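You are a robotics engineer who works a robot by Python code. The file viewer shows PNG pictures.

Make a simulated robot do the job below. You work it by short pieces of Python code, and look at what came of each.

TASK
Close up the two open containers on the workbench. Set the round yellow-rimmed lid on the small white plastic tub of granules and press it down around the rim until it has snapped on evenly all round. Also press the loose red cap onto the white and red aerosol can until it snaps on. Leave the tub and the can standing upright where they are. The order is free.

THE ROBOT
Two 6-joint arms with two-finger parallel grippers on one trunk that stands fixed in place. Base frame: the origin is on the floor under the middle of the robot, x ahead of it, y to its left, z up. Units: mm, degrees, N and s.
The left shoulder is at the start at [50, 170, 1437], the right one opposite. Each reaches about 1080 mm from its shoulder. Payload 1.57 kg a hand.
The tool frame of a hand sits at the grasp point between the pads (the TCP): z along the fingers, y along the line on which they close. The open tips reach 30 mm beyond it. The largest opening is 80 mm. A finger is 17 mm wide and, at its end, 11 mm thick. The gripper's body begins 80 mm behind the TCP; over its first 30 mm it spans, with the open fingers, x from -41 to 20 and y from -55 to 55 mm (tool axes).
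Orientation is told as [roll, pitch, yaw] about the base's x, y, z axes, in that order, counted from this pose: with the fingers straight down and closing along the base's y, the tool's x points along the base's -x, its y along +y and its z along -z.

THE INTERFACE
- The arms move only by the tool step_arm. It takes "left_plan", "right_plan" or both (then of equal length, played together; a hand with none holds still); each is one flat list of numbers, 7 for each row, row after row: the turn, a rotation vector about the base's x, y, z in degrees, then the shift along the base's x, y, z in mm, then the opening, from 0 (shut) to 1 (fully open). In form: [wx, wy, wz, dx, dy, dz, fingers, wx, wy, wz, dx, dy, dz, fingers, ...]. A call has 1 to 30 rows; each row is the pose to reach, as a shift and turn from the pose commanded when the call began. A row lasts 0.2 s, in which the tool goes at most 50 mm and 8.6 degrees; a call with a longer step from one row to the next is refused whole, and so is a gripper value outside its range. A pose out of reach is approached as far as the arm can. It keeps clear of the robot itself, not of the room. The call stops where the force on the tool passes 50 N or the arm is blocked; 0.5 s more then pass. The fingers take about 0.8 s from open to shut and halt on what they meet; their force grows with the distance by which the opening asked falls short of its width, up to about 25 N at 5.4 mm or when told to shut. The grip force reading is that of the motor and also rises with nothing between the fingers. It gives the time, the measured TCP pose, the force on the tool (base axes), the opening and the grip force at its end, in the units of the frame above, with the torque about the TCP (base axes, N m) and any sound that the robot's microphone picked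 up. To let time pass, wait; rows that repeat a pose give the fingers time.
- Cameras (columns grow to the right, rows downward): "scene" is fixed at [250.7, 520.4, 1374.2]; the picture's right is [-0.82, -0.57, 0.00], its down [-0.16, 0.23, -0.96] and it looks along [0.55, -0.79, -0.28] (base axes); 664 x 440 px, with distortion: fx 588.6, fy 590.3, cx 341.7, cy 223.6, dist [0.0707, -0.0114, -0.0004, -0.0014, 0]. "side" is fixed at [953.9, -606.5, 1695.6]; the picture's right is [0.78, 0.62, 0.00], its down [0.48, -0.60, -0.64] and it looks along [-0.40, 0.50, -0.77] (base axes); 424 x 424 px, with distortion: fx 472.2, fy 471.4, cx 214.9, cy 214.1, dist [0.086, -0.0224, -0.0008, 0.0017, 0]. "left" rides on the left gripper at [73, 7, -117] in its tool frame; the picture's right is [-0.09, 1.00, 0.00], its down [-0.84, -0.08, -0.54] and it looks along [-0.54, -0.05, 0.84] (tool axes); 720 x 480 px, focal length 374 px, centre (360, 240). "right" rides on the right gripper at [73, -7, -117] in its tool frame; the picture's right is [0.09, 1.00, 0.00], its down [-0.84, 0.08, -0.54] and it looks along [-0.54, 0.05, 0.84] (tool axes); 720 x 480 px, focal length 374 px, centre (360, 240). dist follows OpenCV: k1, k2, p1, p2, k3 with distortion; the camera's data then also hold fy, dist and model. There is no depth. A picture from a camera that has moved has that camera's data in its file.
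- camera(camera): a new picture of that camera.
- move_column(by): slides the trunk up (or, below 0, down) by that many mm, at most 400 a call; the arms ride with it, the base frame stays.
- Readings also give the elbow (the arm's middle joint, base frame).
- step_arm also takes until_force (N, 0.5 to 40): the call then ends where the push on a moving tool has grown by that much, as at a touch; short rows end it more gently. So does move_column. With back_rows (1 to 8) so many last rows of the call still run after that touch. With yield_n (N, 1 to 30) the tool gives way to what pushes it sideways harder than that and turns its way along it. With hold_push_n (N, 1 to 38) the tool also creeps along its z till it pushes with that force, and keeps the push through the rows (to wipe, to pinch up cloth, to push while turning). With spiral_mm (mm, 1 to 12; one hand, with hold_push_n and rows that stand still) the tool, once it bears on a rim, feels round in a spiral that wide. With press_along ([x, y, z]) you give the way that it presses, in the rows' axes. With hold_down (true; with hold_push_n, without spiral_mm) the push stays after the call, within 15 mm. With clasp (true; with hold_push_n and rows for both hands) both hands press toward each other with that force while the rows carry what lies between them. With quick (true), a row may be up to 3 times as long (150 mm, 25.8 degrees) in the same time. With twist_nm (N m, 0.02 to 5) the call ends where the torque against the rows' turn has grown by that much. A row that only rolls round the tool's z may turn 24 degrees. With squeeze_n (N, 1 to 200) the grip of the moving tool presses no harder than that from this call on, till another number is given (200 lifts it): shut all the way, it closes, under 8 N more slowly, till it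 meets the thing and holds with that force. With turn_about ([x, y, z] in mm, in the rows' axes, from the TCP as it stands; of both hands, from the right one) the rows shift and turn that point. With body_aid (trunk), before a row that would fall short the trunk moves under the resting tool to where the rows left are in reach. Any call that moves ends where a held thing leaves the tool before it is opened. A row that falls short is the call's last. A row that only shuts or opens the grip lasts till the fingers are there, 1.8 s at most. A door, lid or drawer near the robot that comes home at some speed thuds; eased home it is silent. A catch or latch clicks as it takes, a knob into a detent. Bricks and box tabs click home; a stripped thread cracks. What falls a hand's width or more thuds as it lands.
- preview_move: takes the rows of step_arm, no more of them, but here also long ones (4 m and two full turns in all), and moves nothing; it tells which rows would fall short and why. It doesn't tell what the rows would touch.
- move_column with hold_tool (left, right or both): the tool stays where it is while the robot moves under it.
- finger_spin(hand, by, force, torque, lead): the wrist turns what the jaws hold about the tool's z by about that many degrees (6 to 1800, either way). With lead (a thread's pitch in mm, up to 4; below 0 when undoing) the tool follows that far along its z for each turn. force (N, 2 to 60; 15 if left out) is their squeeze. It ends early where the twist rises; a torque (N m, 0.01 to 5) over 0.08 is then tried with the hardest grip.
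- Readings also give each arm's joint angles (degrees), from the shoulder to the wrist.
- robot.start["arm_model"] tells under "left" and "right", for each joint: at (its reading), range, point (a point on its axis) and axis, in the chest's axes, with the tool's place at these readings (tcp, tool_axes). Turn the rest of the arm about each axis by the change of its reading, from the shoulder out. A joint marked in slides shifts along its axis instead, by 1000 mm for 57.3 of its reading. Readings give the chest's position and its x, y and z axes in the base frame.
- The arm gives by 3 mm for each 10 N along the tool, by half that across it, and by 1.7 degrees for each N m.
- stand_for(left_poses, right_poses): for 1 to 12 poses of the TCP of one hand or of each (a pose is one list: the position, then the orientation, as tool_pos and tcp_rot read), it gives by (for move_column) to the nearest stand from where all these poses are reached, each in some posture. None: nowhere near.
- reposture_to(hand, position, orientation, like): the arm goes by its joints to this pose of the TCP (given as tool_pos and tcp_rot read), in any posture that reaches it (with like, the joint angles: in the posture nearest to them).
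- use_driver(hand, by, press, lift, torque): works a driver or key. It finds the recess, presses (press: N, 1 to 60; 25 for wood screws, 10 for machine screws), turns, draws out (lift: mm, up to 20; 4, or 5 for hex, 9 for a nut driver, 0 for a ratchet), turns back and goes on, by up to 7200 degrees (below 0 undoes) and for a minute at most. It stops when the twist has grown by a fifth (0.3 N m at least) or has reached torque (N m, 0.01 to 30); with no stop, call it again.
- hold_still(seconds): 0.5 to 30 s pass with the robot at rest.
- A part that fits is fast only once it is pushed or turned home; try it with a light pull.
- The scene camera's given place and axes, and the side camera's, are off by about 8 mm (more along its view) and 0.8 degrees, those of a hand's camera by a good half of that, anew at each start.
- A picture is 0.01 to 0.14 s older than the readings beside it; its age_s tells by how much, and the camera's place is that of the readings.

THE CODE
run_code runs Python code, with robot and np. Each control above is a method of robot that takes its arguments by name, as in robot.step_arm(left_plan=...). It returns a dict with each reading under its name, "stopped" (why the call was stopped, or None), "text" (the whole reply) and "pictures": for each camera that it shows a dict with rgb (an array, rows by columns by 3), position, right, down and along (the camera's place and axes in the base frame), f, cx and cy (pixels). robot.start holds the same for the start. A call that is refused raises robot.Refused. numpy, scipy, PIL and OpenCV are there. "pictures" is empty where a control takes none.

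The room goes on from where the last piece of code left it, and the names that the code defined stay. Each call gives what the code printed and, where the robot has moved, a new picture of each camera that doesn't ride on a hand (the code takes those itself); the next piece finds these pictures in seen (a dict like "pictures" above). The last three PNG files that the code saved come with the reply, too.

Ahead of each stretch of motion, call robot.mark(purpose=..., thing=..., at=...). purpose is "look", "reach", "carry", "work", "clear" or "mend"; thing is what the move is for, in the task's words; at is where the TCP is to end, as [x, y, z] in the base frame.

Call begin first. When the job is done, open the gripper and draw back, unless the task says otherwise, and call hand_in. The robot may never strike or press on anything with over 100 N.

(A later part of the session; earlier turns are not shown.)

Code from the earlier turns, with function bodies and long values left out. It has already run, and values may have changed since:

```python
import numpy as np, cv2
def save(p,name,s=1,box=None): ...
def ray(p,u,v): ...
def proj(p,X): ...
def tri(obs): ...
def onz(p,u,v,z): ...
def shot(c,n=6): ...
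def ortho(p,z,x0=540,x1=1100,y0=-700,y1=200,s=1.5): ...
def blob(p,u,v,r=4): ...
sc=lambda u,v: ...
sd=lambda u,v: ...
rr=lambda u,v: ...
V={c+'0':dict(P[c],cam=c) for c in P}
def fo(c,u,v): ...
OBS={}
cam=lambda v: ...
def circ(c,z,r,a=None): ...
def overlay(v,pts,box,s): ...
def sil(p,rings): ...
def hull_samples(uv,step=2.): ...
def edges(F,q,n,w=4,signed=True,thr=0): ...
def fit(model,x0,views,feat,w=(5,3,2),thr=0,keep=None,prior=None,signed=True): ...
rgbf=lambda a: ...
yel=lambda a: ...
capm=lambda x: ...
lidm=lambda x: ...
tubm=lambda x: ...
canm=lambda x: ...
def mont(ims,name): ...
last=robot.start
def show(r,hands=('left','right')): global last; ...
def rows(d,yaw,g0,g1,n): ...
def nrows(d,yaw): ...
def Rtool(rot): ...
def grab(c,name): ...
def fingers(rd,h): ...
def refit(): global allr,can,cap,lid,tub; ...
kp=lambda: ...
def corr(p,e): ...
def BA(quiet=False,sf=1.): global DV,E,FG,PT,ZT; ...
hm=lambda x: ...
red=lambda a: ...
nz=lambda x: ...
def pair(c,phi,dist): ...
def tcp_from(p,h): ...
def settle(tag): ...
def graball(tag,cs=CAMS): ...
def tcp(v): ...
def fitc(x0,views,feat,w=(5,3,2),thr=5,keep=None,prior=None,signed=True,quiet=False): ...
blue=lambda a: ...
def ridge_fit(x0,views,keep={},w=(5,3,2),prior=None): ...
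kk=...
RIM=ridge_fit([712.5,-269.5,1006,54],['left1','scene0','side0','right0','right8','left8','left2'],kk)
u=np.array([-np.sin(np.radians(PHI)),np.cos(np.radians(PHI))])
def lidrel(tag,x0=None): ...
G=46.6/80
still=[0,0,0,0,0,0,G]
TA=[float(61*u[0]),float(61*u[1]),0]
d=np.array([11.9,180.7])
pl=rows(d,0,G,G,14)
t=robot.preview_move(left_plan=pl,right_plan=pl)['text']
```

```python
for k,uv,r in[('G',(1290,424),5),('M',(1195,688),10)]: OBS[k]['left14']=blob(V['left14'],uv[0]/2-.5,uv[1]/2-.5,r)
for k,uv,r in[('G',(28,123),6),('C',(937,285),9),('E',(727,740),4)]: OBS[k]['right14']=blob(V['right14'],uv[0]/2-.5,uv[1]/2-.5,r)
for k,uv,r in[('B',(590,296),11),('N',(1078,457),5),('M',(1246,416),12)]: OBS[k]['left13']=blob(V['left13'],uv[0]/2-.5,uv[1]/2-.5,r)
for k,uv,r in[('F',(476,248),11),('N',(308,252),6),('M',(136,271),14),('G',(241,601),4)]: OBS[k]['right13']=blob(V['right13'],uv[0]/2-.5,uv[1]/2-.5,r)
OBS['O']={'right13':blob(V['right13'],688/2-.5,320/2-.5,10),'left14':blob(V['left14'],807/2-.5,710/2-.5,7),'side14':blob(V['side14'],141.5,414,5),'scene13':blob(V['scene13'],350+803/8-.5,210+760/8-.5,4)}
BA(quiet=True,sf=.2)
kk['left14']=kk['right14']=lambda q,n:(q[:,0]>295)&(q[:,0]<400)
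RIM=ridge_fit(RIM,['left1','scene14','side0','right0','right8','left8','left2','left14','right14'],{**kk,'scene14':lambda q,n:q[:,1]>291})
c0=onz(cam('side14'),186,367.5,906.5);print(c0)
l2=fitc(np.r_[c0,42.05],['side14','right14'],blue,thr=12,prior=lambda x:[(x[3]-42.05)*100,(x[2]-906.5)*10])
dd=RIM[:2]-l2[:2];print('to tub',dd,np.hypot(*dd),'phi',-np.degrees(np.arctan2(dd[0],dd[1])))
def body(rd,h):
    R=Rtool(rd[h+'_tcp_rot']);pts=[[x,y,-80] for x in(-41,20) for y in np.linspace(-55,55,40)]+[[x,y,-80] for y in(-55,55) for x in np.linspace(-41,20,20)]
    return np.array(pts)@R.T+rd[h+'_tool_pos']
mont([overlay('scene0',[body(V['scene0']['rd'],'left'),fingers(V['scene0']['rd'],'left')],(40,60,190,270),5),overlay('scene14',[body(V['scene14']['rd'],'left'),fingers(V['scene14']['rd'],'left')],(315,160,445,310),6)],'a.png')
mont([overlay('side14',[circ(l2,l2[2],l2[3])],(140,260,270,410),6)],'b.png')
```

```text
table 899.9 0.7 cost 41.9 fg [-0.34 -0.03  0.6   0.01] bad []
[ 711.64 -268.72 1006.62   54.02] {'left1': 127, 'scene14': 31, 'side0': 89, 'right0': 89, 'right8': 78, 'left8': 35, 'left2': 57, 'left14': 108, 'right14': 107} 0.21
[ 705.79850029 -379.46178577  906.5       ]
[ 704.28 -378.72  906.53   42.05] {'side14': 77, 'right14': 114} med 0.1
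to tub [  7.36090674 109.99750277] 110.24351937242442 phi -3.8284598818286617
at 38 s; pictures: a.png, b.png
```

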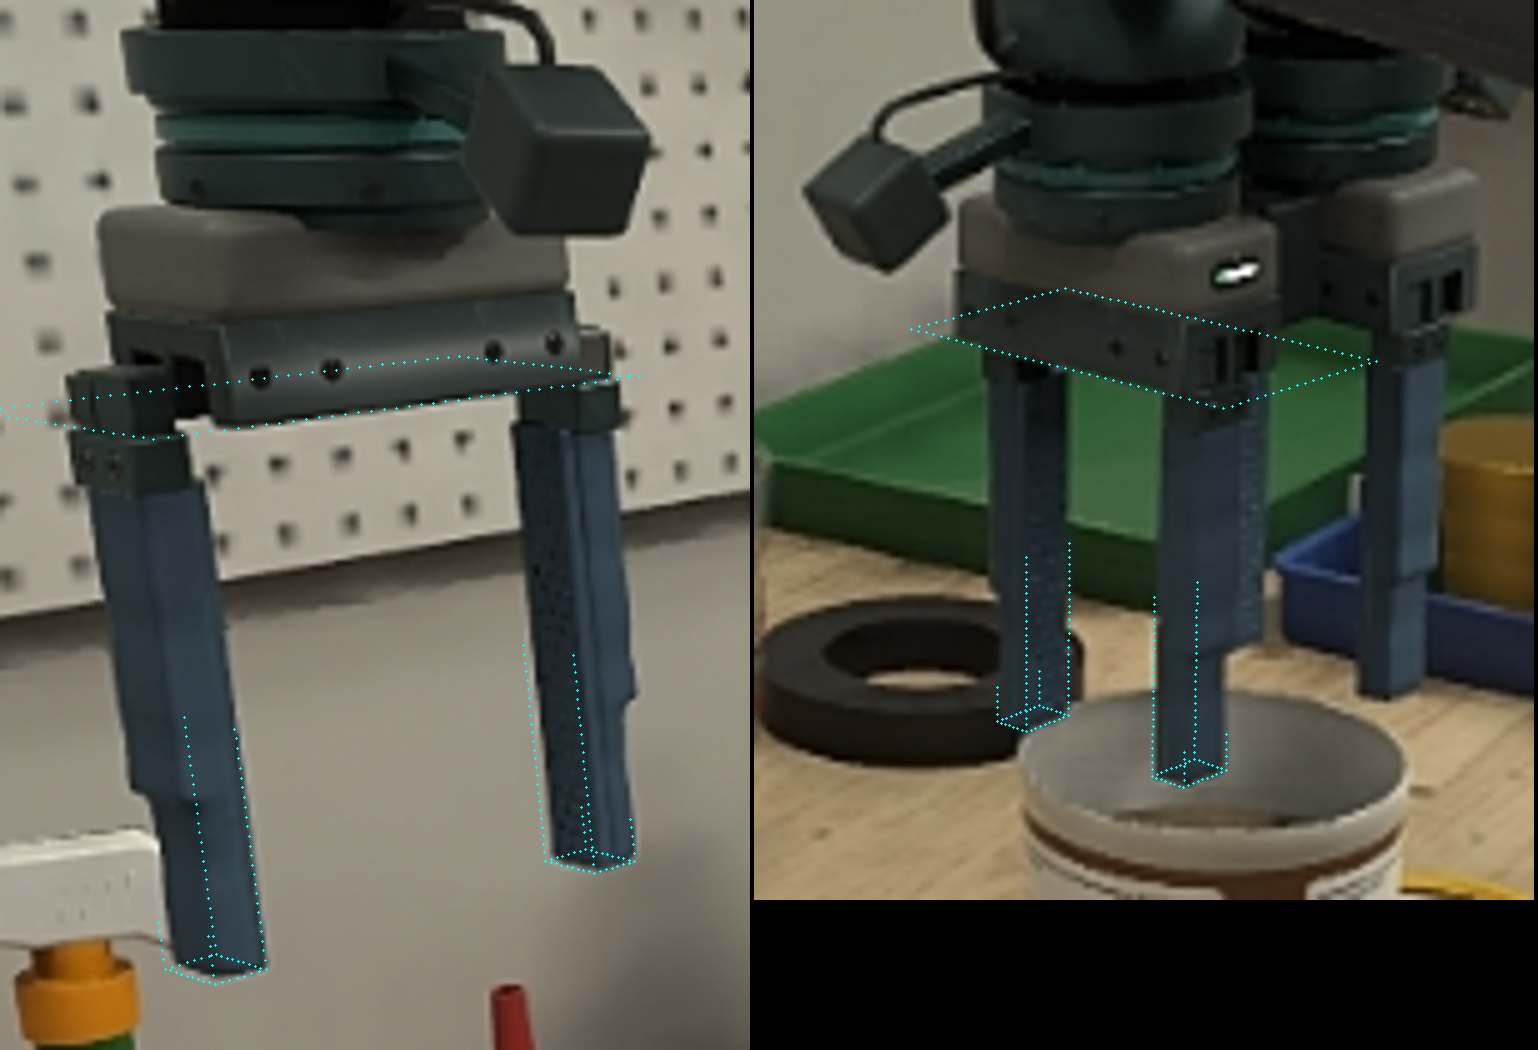

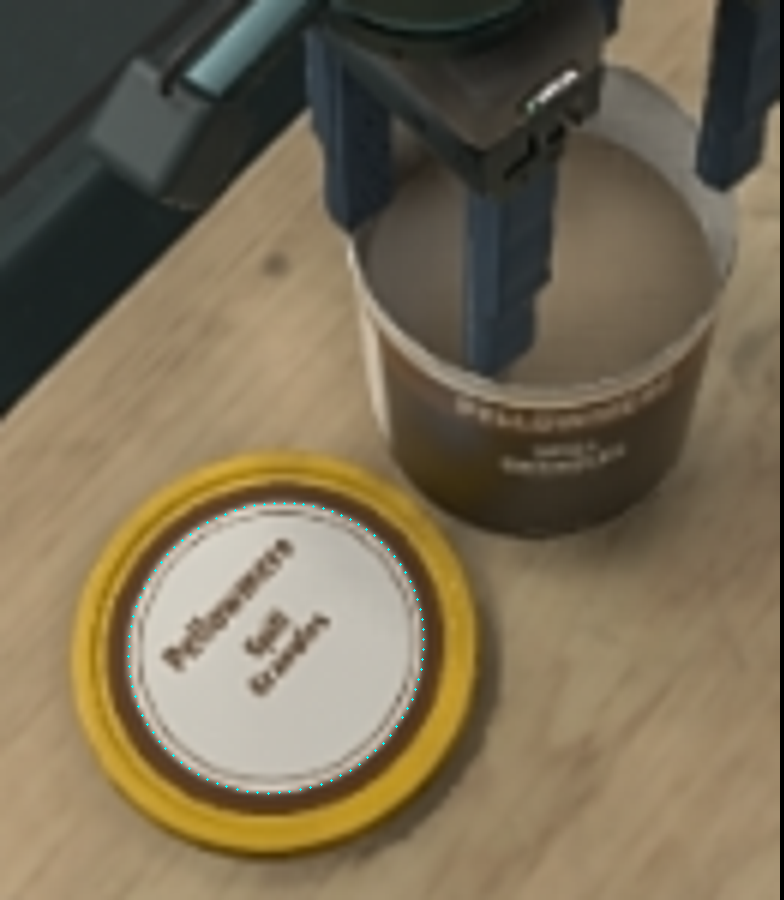

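```python
PHI=-4;u=np.array([-np.sin(np.radians(PHI)),np.cos(np.radians(PHI))]);w_=np.array([u[1],-u[0]])
Lc=tcp('left14')[:2];Rc=tcp('right14')[:2];print(Lc,Rc)
a=l2[:2]+56*u;b=l2[:2]-58*u
lp=rows(a-Lc,6.2,G,1,7);rp=rows(b-Rc,6.1,G,1,7)
t=robot.preview_move(left_plan=lp+[0,0,6.2,*(a-6*u-Lc),0,1],right_plan=rp+[0,0,6.1,*(b+8*u-Rc),0,1])['text'];print(a,b,t)
if t.startswith('every'):
    robot.mark(purpose='mend',thing='yellow-rimmed lid',at=[float(a[0]),float(a[1]),932])
    show(robot.step_arm(left_plan=lp,right_plan=rp))
    graball('15');print(tcp('left15'),tcp('right15'))
    rim=[circ(RIM,RIM[2],RIM[3]),circ(l2,l2[2],l2[3])]
    mont([overlay('left15',[kp()]+rim,(0,0,720,480),2)],'a.png')
    mont([overlay('right15',[kp()]+rim,(0,0,720,480),2)],'b.png')
    lidrel('15',l2)
```

```text
[ 720.6 -227.9] [ 705.2 -310.8]
[ 708.18555514 -322.85350899] [ 700.23331713 -436.57581072] every row is in reach
t 40.0 stopped None
  left [707.2, -321.3, 1051.5] [-0.2, 0.1, -93.8] F [-0.4, -0.5, -0.1] T [-0.01, -0.01, -0.01] w 79.8 0.1
  right [701.5, -438.0, 1051.8] [0.2, -0.2, 86.2] F [0.6, -0.4, 0.2] T [0.02, 0.02, -0.04] w 79.5 0.0
  > left joints allow a turn about the tool's z of: [110.0, -230.0]
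  > right joints allow a turn about the tool's z of: [280.0, -60.0]
[ 707.4 -321.6 1051.8] [ 700.9 -437.1 1052.2]
left15 [ 704.2 -378.7  906.3] rel [  -3.2  -57.1 -145.5] tcp [ 707.4 -321.6 1051.8]
right15 [ 705.  -378.6  907.6] rel [   4.1   58.5 -144.6] tcp [ 700.9 -437.1 1052.2]
at 40 s; pictures: scene, side, a.png, b.png
```

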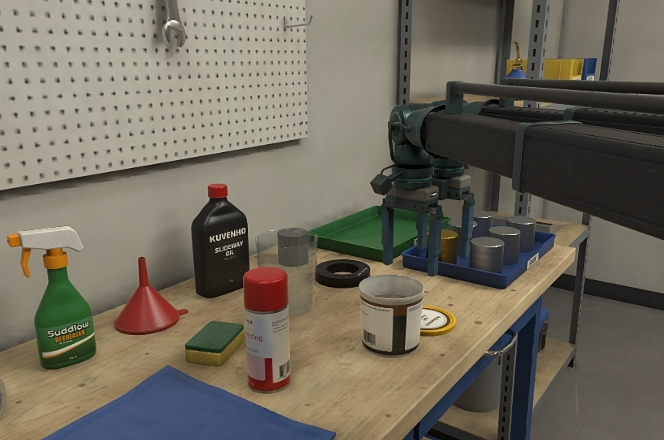

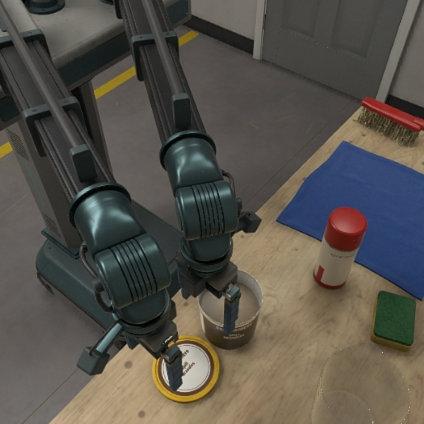

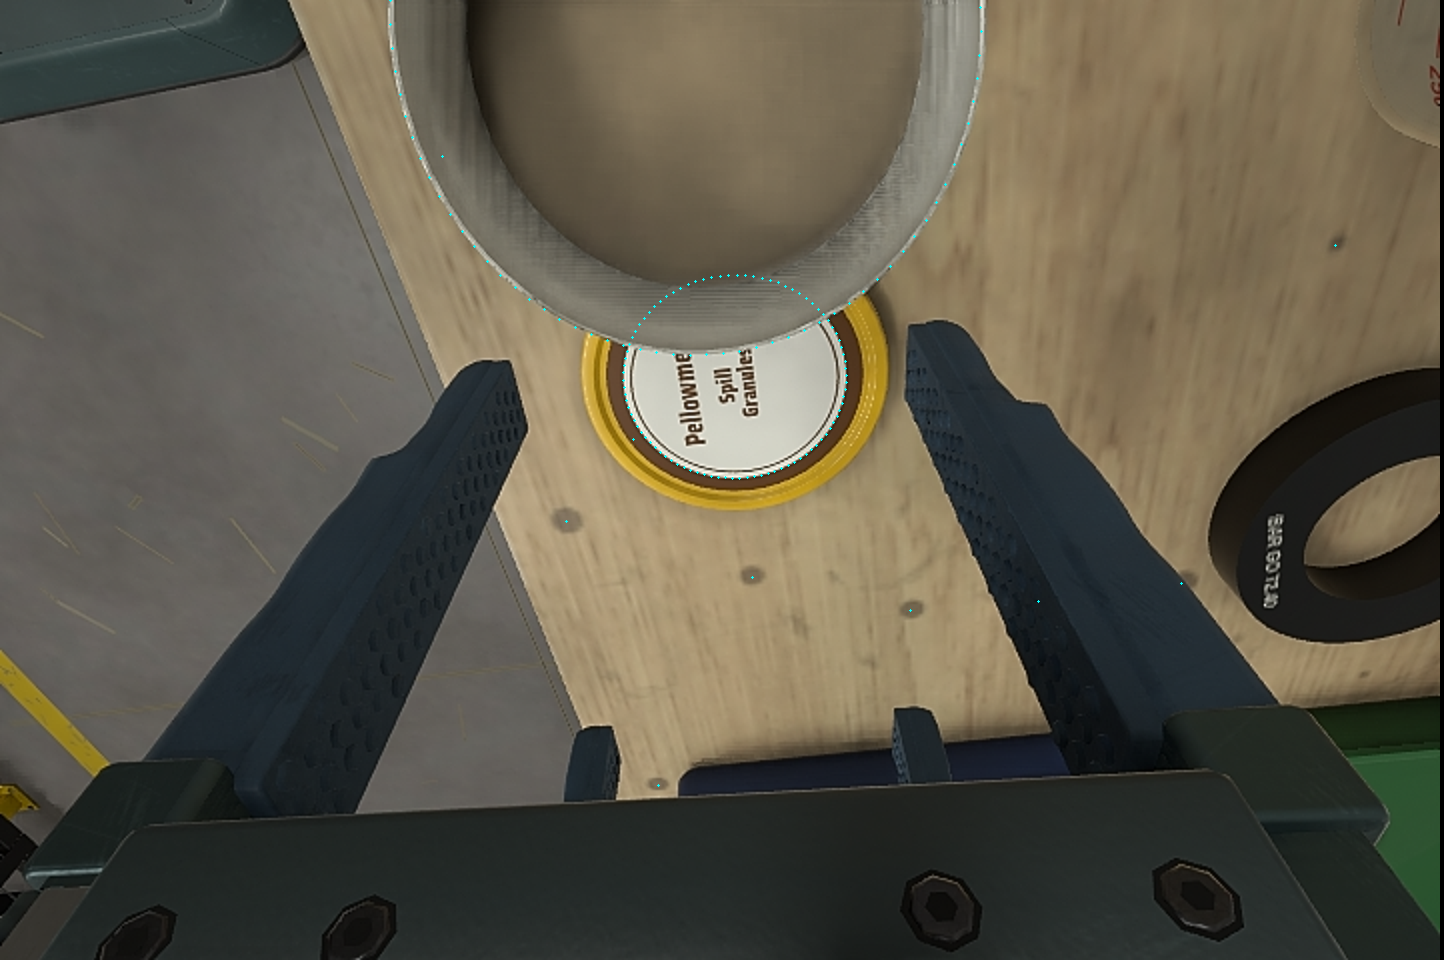

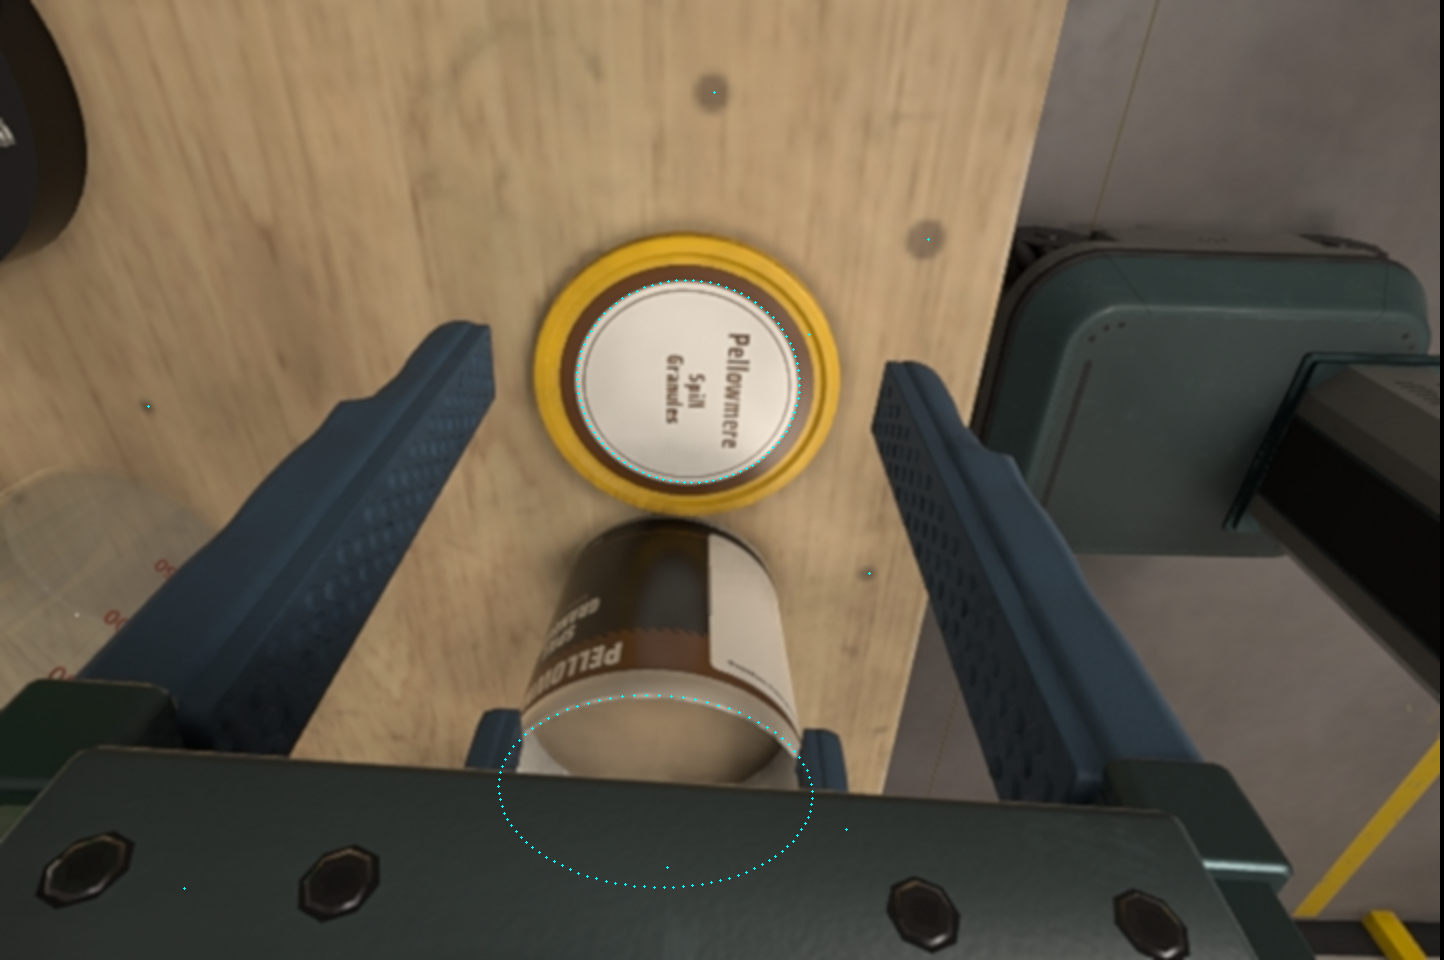

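```python
robot.mark(purpose='mend',thing='yellow-rimmed lid',at=[707,-322,932])
show(robot.move_column(by=-98))
if not last['stopped'] and np.linalg.norm(last['left_contact_force'])<2.2:
    show(robot.move_column(by=-21.7,until_force=3));print(last['trunk travel left (down, up)'])
graball('16');lidrel('16',l2)
mont([overlay('left16',[],(0,0,720,480),1),overlay('right16',[],(0,0,720,480),1)],'a.png')
mont([overlay('scene16',rim,(340,240,490,365),8)],'c.png')
```

```text
t 41.7 stopped None
  left [707.9, -321.6, 952.9] [-0.2, 0.0, -94.0] F [0.2, -0.6, -0.3] T [0.01, -0.03, 0.01] w 79.8 0.0
  right [701.4, -438.4, 952.9] [0.2, -0.1, 86.2] F [0.2, 0.5, -0.1] T [-0.02, -0.02, 0.05] w 79.5 0.1
t 43.6 stopped None
  left [706.6, -322.4, 931.8] [-0.2, 0.0, -94.0] F [-0.3, -0.6, 0.5] T [0.0, 0.0, 0.01] w 79.8 0.0
  right [701.0, -437.5, 931.6] [0.2, -0.1, 86.2] F [-0.1, -0.7, -0.1] T [-0.01, 0.0, 0.0] w 79.5 0.1
[-659.0, 311.0]
left16 [ 704.3 -378.7  906.5] rel [ -2.6 -56.2 -24.7] tcp [ 706.9 -322.5  931.2]
right16 [ 705.  -378.1  906.9] rel [  3.9  58.6 -25.4] tcp [ 701.1 -436.7  932.3]
at 44 s; pictures: scene, side, a.png, c.png
```

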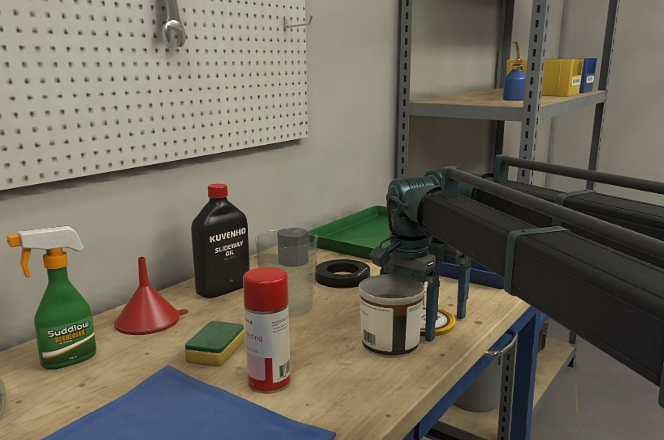

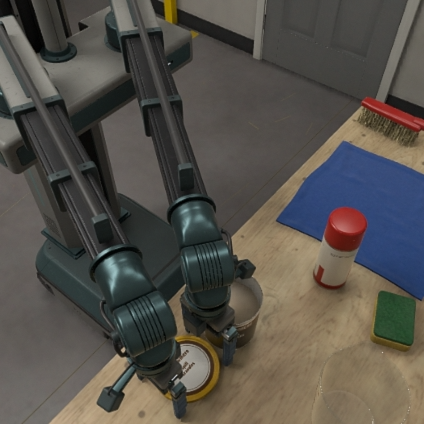

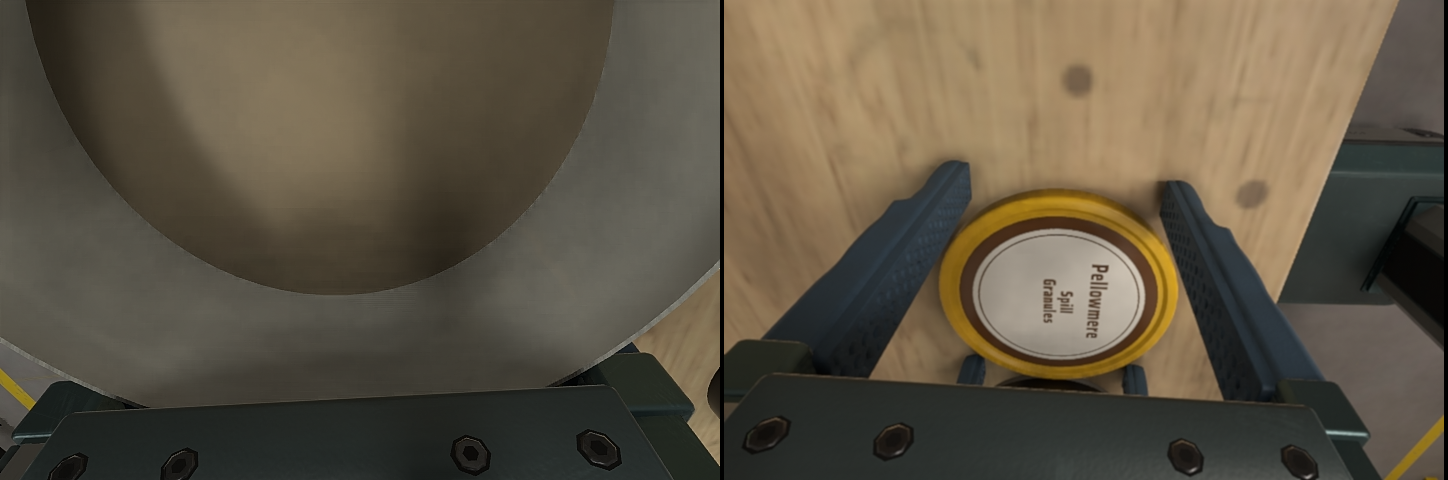

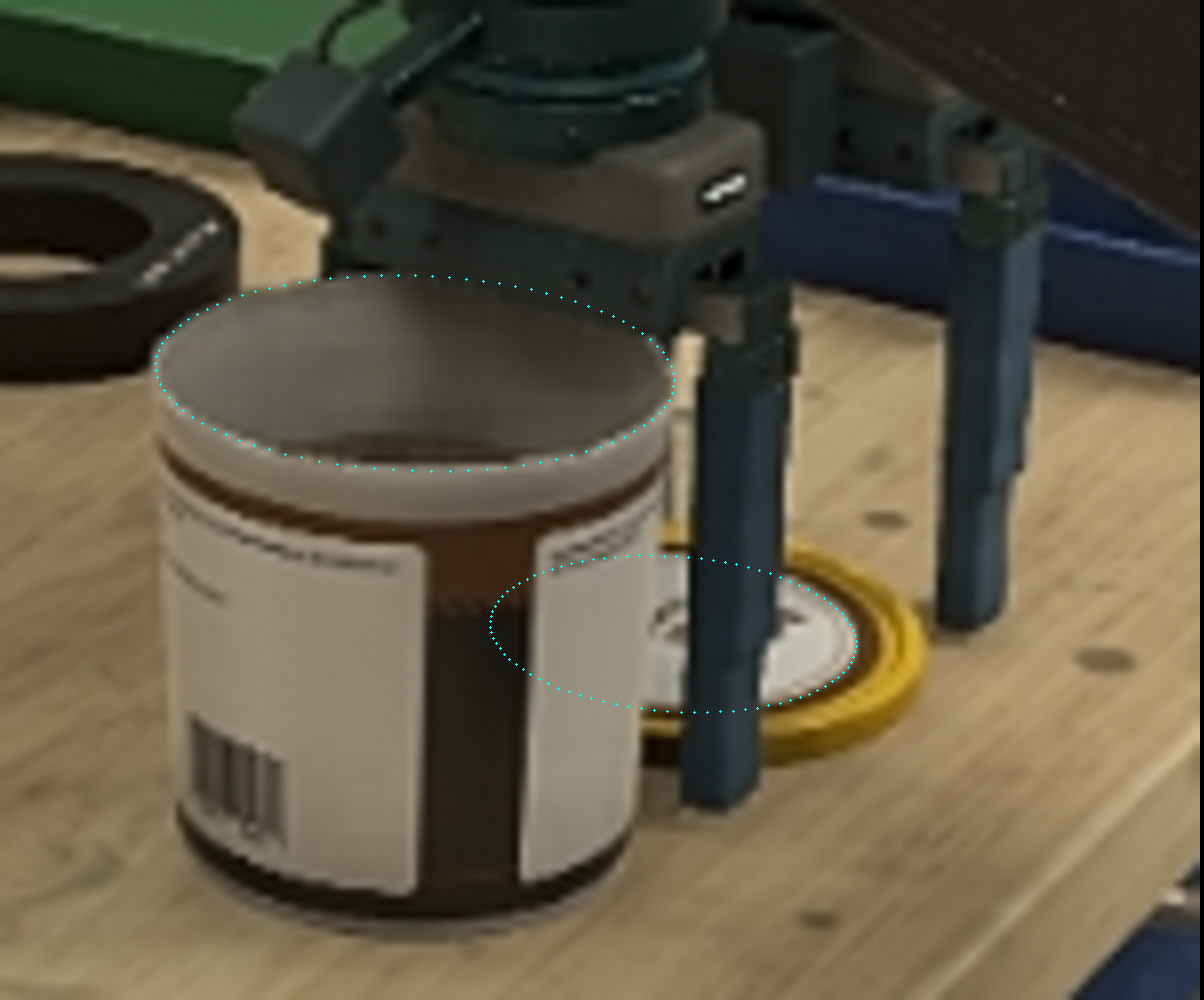

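```python
robot.mark(purpose='mend',thing='yellow-rimmed lid',at=[707,-340,932])
show(robot.step_arm(left_plan=rows(-18*u+.8*w_,0,1,1,5),right_plan=rows(-5.5*u-.8*w_,0,1,1,5)))
shut=[0,0,0,0,0,0,0]
show(robot.step_arm(left_plan=shut,right_plan=shut,squeeze_n=12))
graball('17');lidrel('17')
mont([overlay('right17',[],(200,130,500,410),3.5)],'a.png')
mont([overlay('scene17',rim[:1],(340,240,490,365),8)],'c.png')
```

```text
t 45.2 stopped None
  left [706.5, -340.9, 931.5] [-0.1, 0.0, -93.8] F [1.0, 1.5, 0.3] T [0.04, 0.0, -0.02] w 79.8 0.1
  right [699.3, -443.2, 932.1] [0.2, -0.1, 86.3] F [-0.5, -1.1, -0.5] T [-0.04, -0.01, 0.05] w 80.0 0.4
  > left joints allow a turn about the tool's z of: [110.0, -220.0]
  > right joints allow a turn about the tool's z of: [280.0, -60.0]
t 50.4 stopped None
  left [707.2, -336.0, 931.0] [-0.3, 0.7, -94.0] F [-0.6, 10.8, 0.4] T [0.22, -0.04, -0.1] w 64.6 10.7
  right [698.5, -446.6, 932.4] [0.0, 0.5, 86.0] F [1.1, -11.1, 0.2] T [-0.3, 0.03, -0.11] w 67.0 10.5
  > left joints allow a turn about the tool's z of: [110.0, -220.0]
  > right joints allow a turn about the tool's z of: [280.0, -60.0]
left17 [-2198.2 -4834.  -2422.3] rel [-2905.6 -4497.9 -3354. ] tcp [ 707.4 -336.1  931.7]
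right17 [ 702.6 -390.6  908. ] rel [  4.   55.4 -25.2] tcp [ 698.6 -446.   933.2]
at 51 s; pictures: scene, side, a.png, c.png
```

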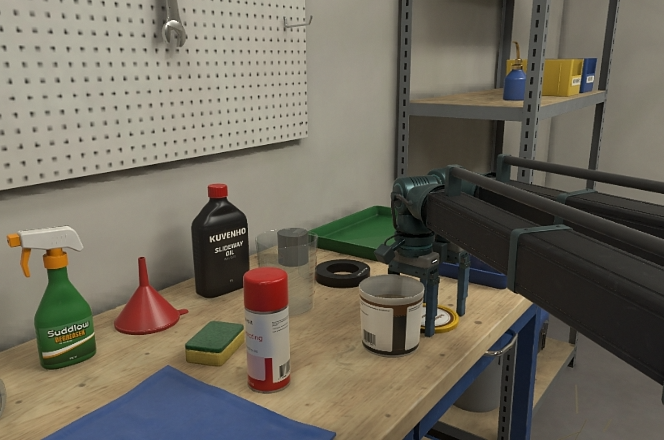

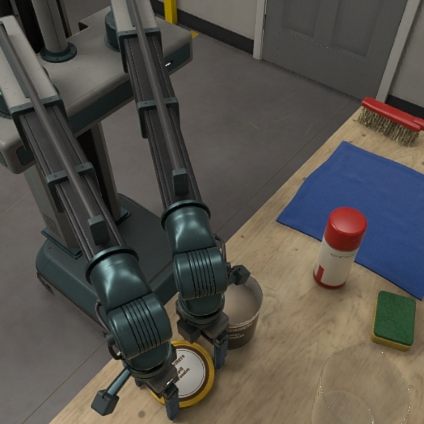

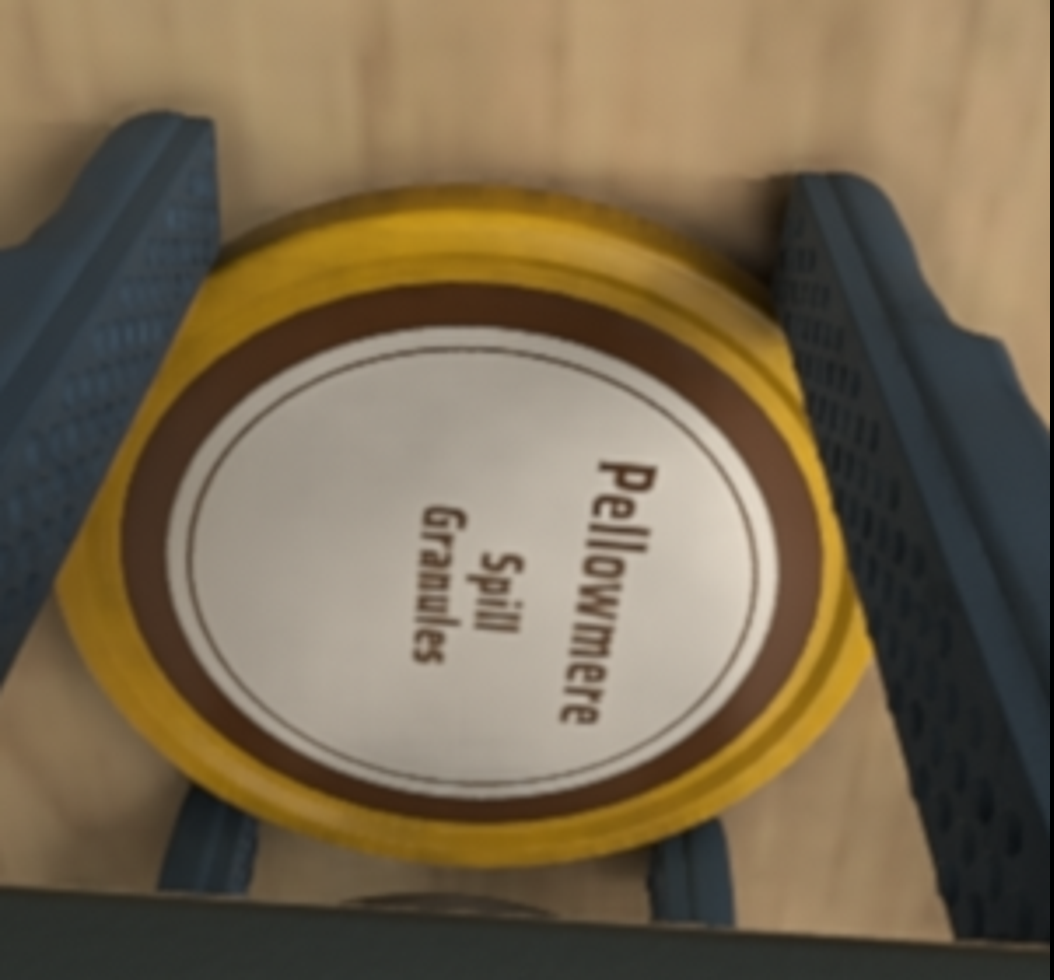

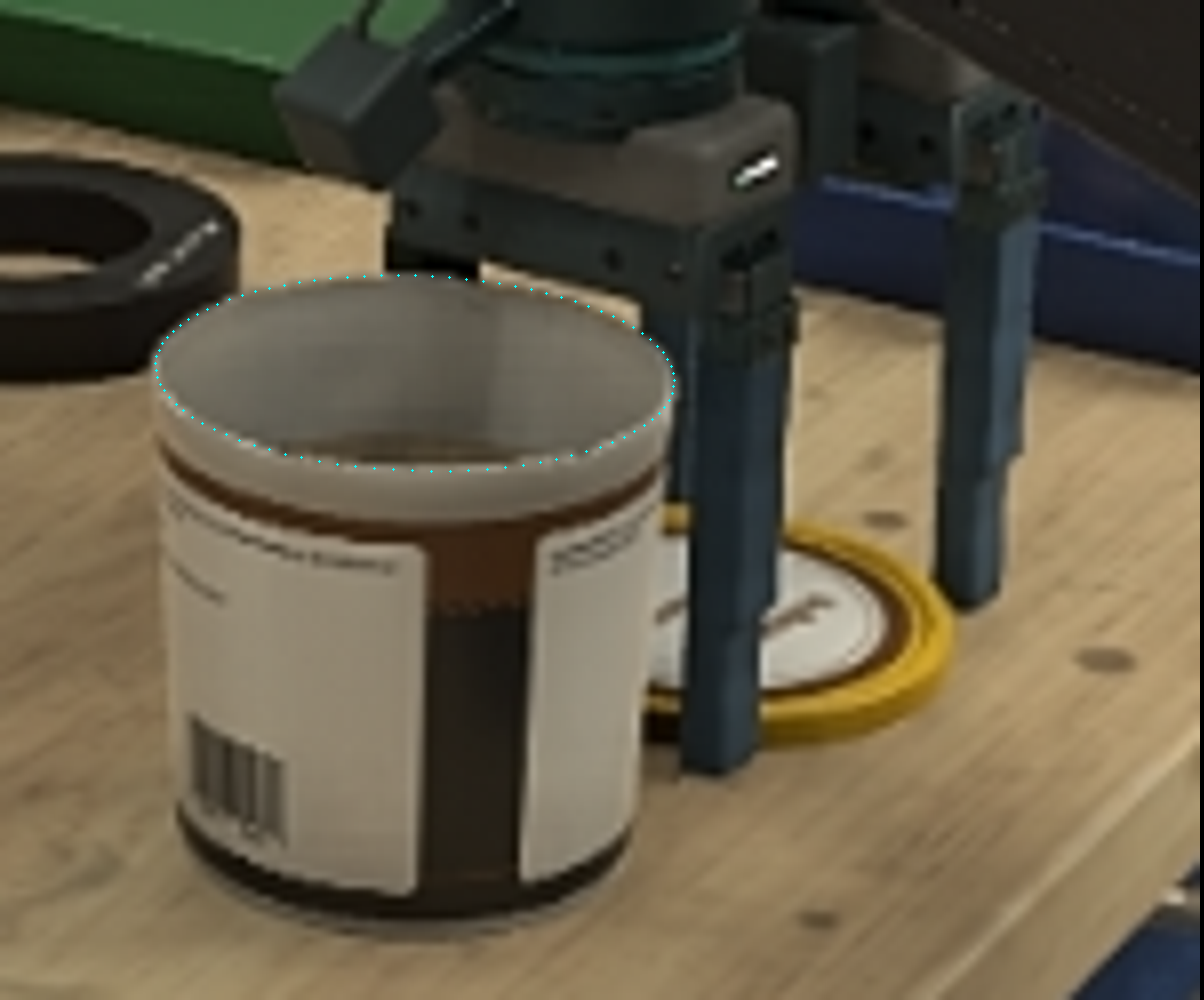

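```python
GL,GR=61.4/80,63.8/80
robot.mark(purpose='mend',thing='yellow-rimmed lid',at=[707,-336,1047])
show(robot.step_arm(left_plan=[0]*6+[GL],right_plan=[0]*6+[GR]))
if last['left_contact_force'][1]>8 and last['left_grasp_force']>5 and last['right_grasp_force']>5:
    show(robot.move_column(by=116));print(last['trunk travel left (down, up)'])
graball('18');lidrel('18')
mont([overlay('left18',[],(210,130,510,410),2.3),overlay('right18',[],(200,130,500,410),2.3)],'a.png')
mont([overlay('scene18',rim[:1],(340,210,490,335),8)],'c.png')
```

```text
t 51.8 stopped None
  left [707.1, -336.2, 931.0] [-0.2, 0.8, -93.7] F [-0.8, 12.8, -0.1] T [0.28, 0.02, -0.09] w 63.4 4.6
  right [698.6, -447.1, 932.4] [-0.3, 0.6, 85.9] F [0.8, -11.8, -0.2] T [-0.3, -0.06, -0.09] w 66.7 9.9
  > left joints allow a turn about the tool's z of: [110.0, -220.0]
  > right joints allow a turn about the tool's z of: [280.0, -60.0]
left18 [ 713.4 -350.9  986.8] rel [  6. -15.  55.] tcp [ 707.4 -335.9  931.8]
right18 [ 702.8 -390.9  907.9] rel [  4.1  55.5 -25.3] tcp [ 698.7 -446.4  933.2]
at 52 s; pictures: scene, side, a.png, c.png
```

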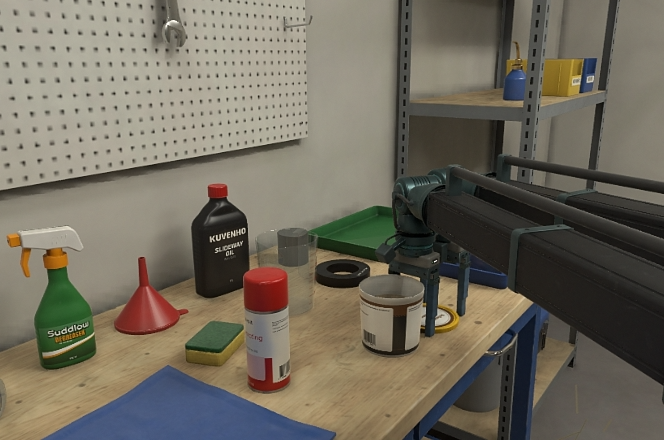

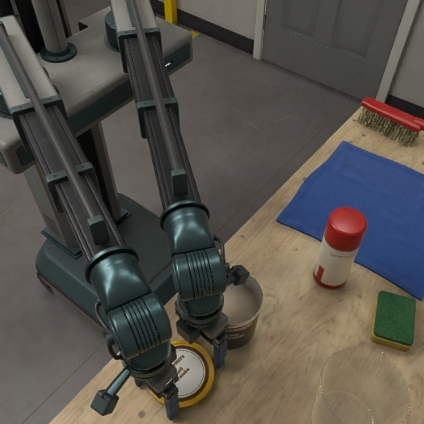

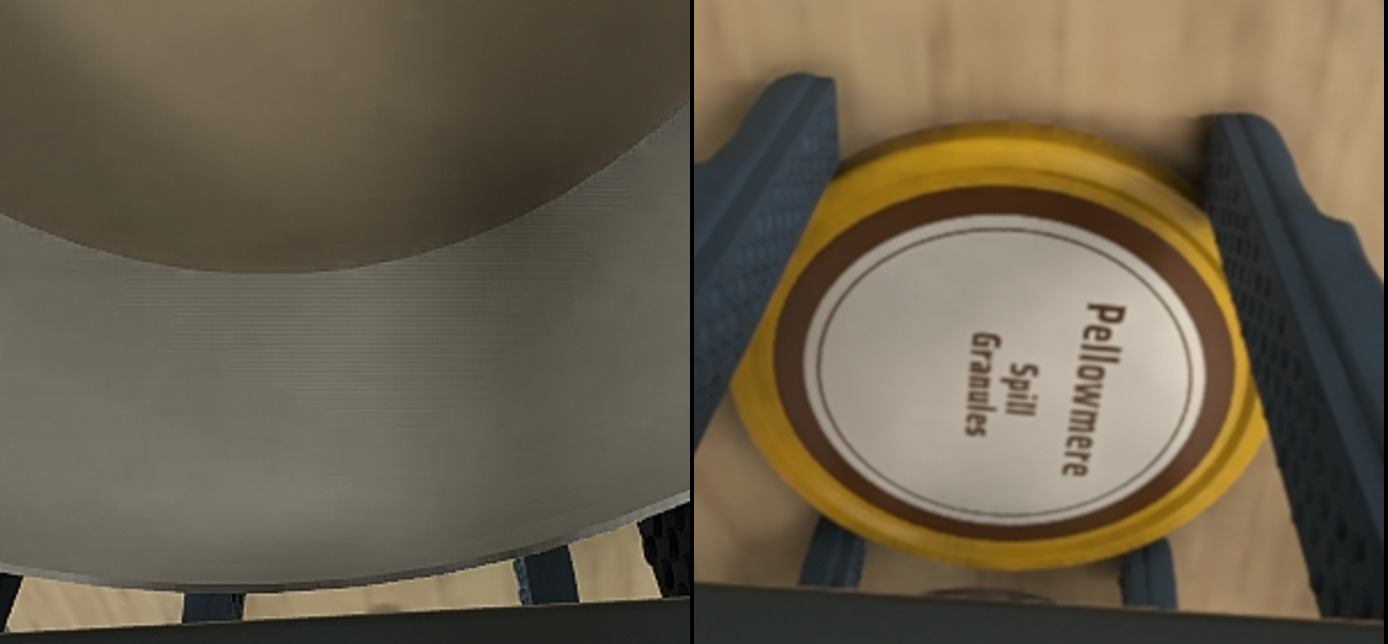

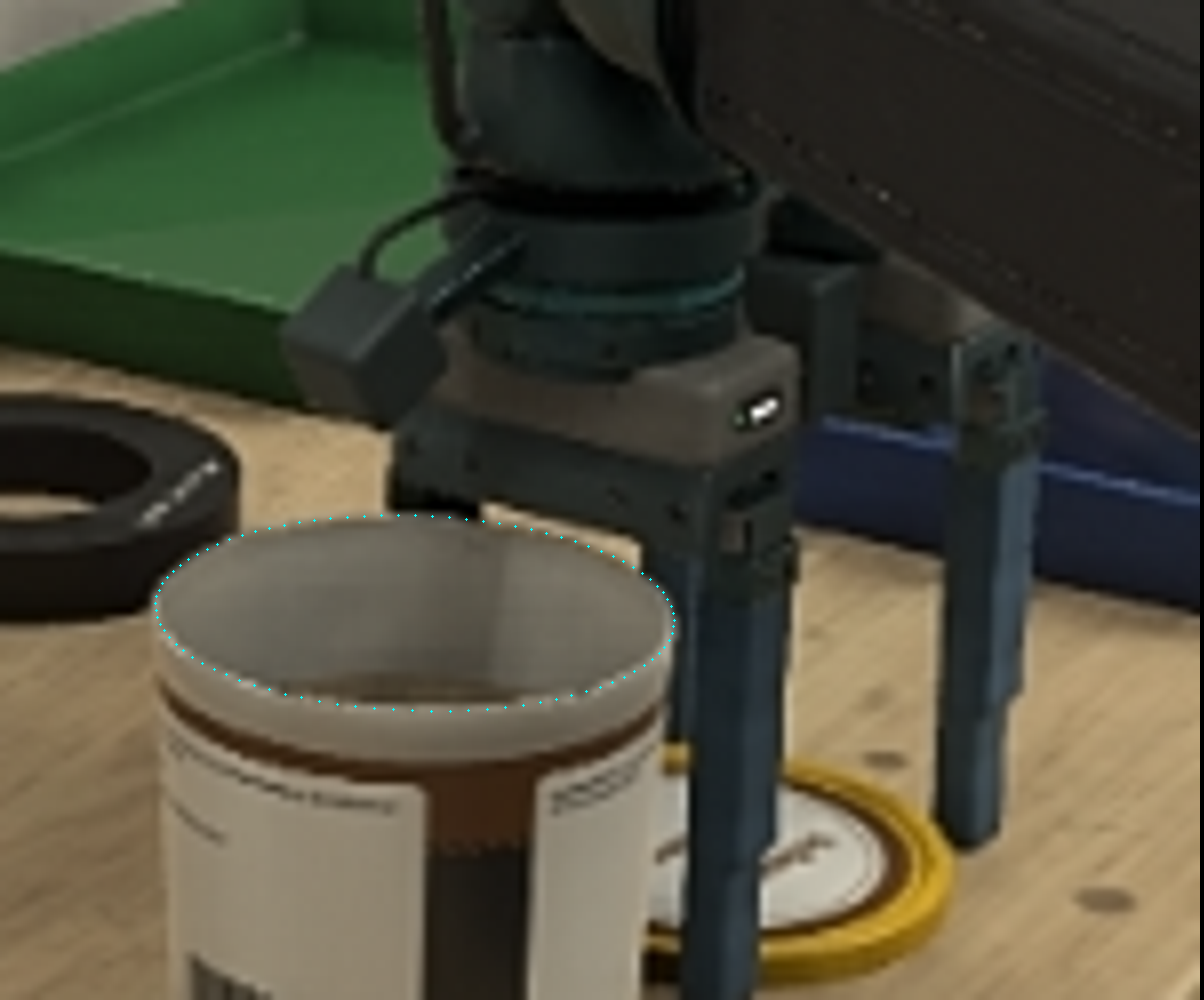

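```python
robot.mark(purpose='mend',thing='yellow-rimmed lid',at=[707,-336,1047])
show(robot.move_column(by=115));print(last['trunk travel left (down, up)'])
graball('19');o=lidrel('19')
mont([overlay('left19',[],(210,130,510,410),2.3),overlay('right19',[],(200,130,500,410),2.3)],'a.png')
mont([overlay('scene19',rim[:1],(340,210,490,335),8)],'c.png')
x=fitc(np.mean(o,0),['scene19','side19'],blue,thr=12,prior=lambda x:[(x[3]-42.05)*100])
```

```text
t 53.7 stopped None
  left [707.6, -336.0, 1047.0] [-0.1, 0.8, -93.6] F [0.2, 11.3, 0.0] T [0.26, 0.0, -0.05] w 63.4 4.6
  right [700.2, -447.4, 1047.6] [-0.3, 0.6, 86.0] F [-0.3, -11.4, -0.3] T [-0.28, -0.06, -0.07] w 66.7 9.9
[-774.0, 196.0]
left19 [ 703.4 -392.6 1021.6] rel [ -3.9 -56.5 -25.4] tcp [ 707.3 -336.1 1047. ]
right19 [ 704.2 -391.5 1022.1] rel [  4.2  55.5 -25.4] tcp [ 700.  -447.  1047.5]
[ 704.12 -391.54 1022.11   42.05] {'scene19': 42, 'side19': 48} med 0.1
at 54 s; pictures: scene, side, a.png, c.png
```

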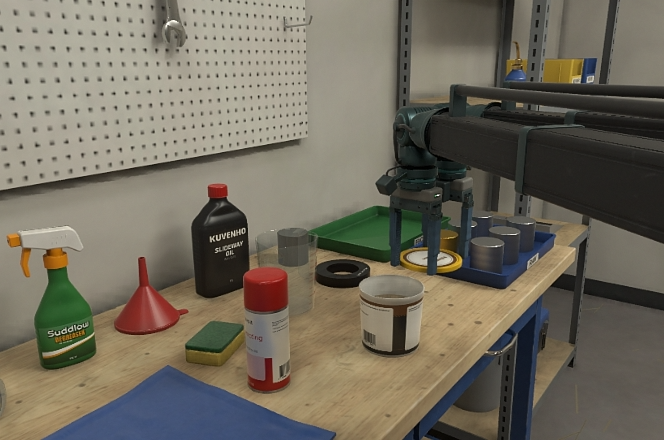

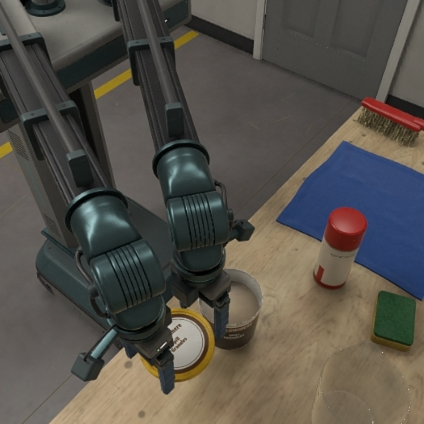

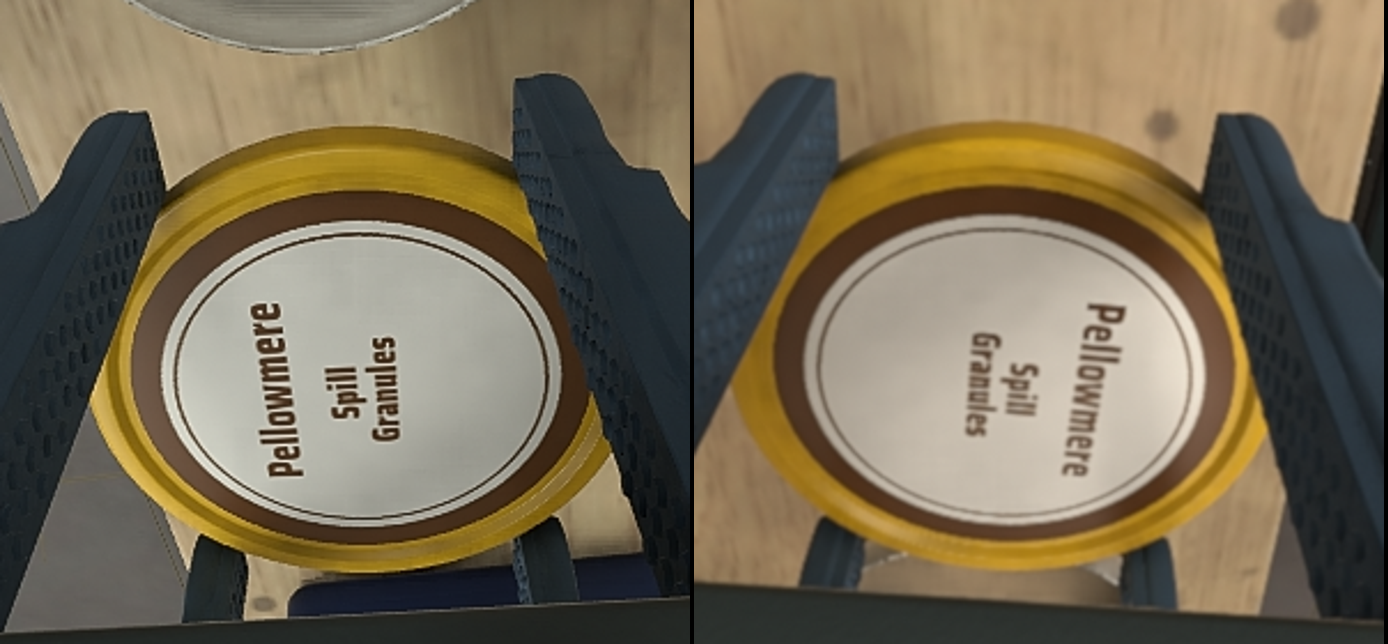

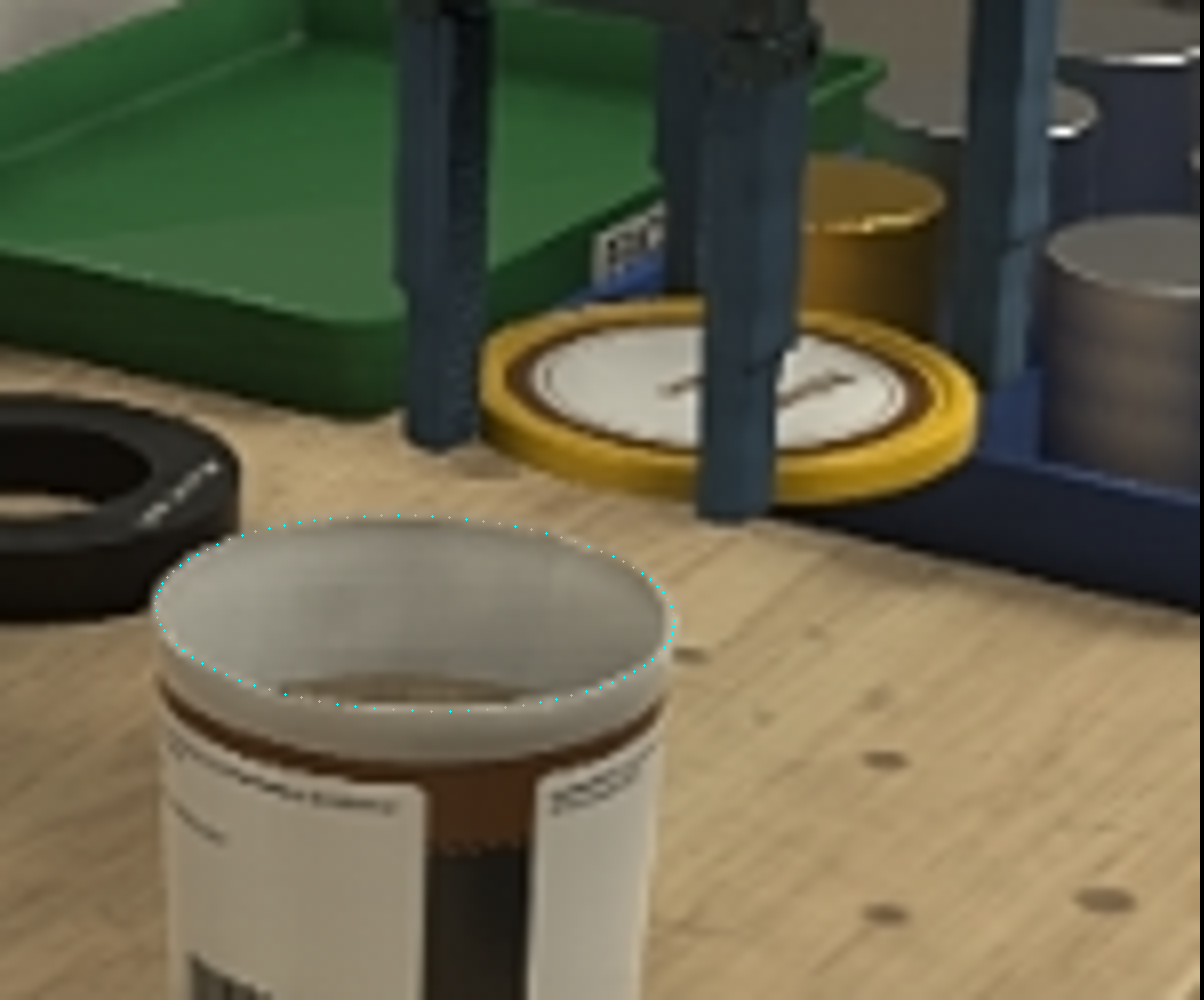

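```python
def trap(d,g,n,r=3):
    v=np.minimum(1,np.minimum(np.arange(1,n+1),np.arange(n,0,-1))/r);s=np.cumsum(v)/v.sum()
    return [float(a) for k in s for a in(0,0,0,d[0]*k,d[1]*k,0,g)]
d=np.array([7.6,122.9])
t=robot.preview_move(left_plan=trap(d,GL,30),right_plan=trap(d,GR,30))['text'];print(t)
if t.startswith('every'):
    robot.mark(purpose='carry',thing='yellow-rimmed lid',at=[715,-213,1034])
    show(robot.step_arm(left_plan=trap(d*.2,GL,8),right_plan=trap(d*.2,GR,8)))
    graball('20');o=lidrel('20')
    ok=all(abs(o[i][2]-tcp(h+'20')[2]+25.4)<.7 for i,h in enumerate(('left','right'))) and last['left_contact_force'][1]>8.5 and not last['stopped']
    tag='20'
    if ok:
        show(robot.step_arm(left_plan=trap(d*.8,GL,24),right_plan=trap(d*.8,GR,24)))
        graball('21');o=lidrel('21');tag='21'
    mont([overlay('left'+tag,[kp(),rim[0]],(0,0,720,480),2)],'a.png')
    mont([overlay('right'+tag,[kp(),rim[0]],(0,0,720,480),2)],'b.png')
    mont([overlay('scene'+tag,rim[:1],(345,245,440,320),8),overlay('side'+tag,rim[:1],(180,245,285,350),6)],'c.png')
```

```text
every row is in reach
t 55.7 stopped None
  left [708.8, -312.6, 1046.7] [-0.1, 0.8, -93.5] F [1.2, 11.0, 1.1] T [0.26, 0.07, -0.03] w 63.4 4.9
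  right [702.3, -422.9, 1046.3] [-0.3, 0.6, 86.1] F [-0.8, -11.5, 0.3] T [-0.29, -0.03, -0.03] w 66.8 9.7
  > left joints allow a turn about the tool's z of: [110.0, -230.0]
  > right joints allow a turn about the tool's z of: [280.0, -60.0]
left20 [ 704.5 -368.4 1021.6] rel [ -3.8 -56.5 -25.3] tcp [ 708.3 -311.9 1046.9]
right20 [ 705.5 -366.9 1021.6] rel [  4.   55.5 -25.4] tcp [ 701.5 -422.4 1047. ]
t 60.8 stopped None
  left [713.8, -212.8, 1047.3] [-0.1, 0.8, -93.6] F [-0.8, 10.1, 0.2] T [0.28, 0.06, -0.04] w 63.4 5.1
  right [707.4, -324.4, 1046.8] [-0.3, 0.7, 86.0] F [0.2, -11.3, 0.7] T [-0.27, -0.08, -0.04] w 66.8 9.8
  > left joints allow a turn about the tool's z of: [100.0, -230.0]
  > right joints allow a turn about the tool's z of: [270.0, -70.0]
left21 [ 710.2 -269.  1022.1] rel [ -3.8 -56.4 -25.3] tcp [ 714.  -212.6 1047.4]
right21 [ 711.6 -268.4 1021.8] rel [  4.1  55.6 -25.5] tcp [ 707.5 -324.  1047.3]
at 61 s; pictures: scene, side, a.png, b.png, c.png
```

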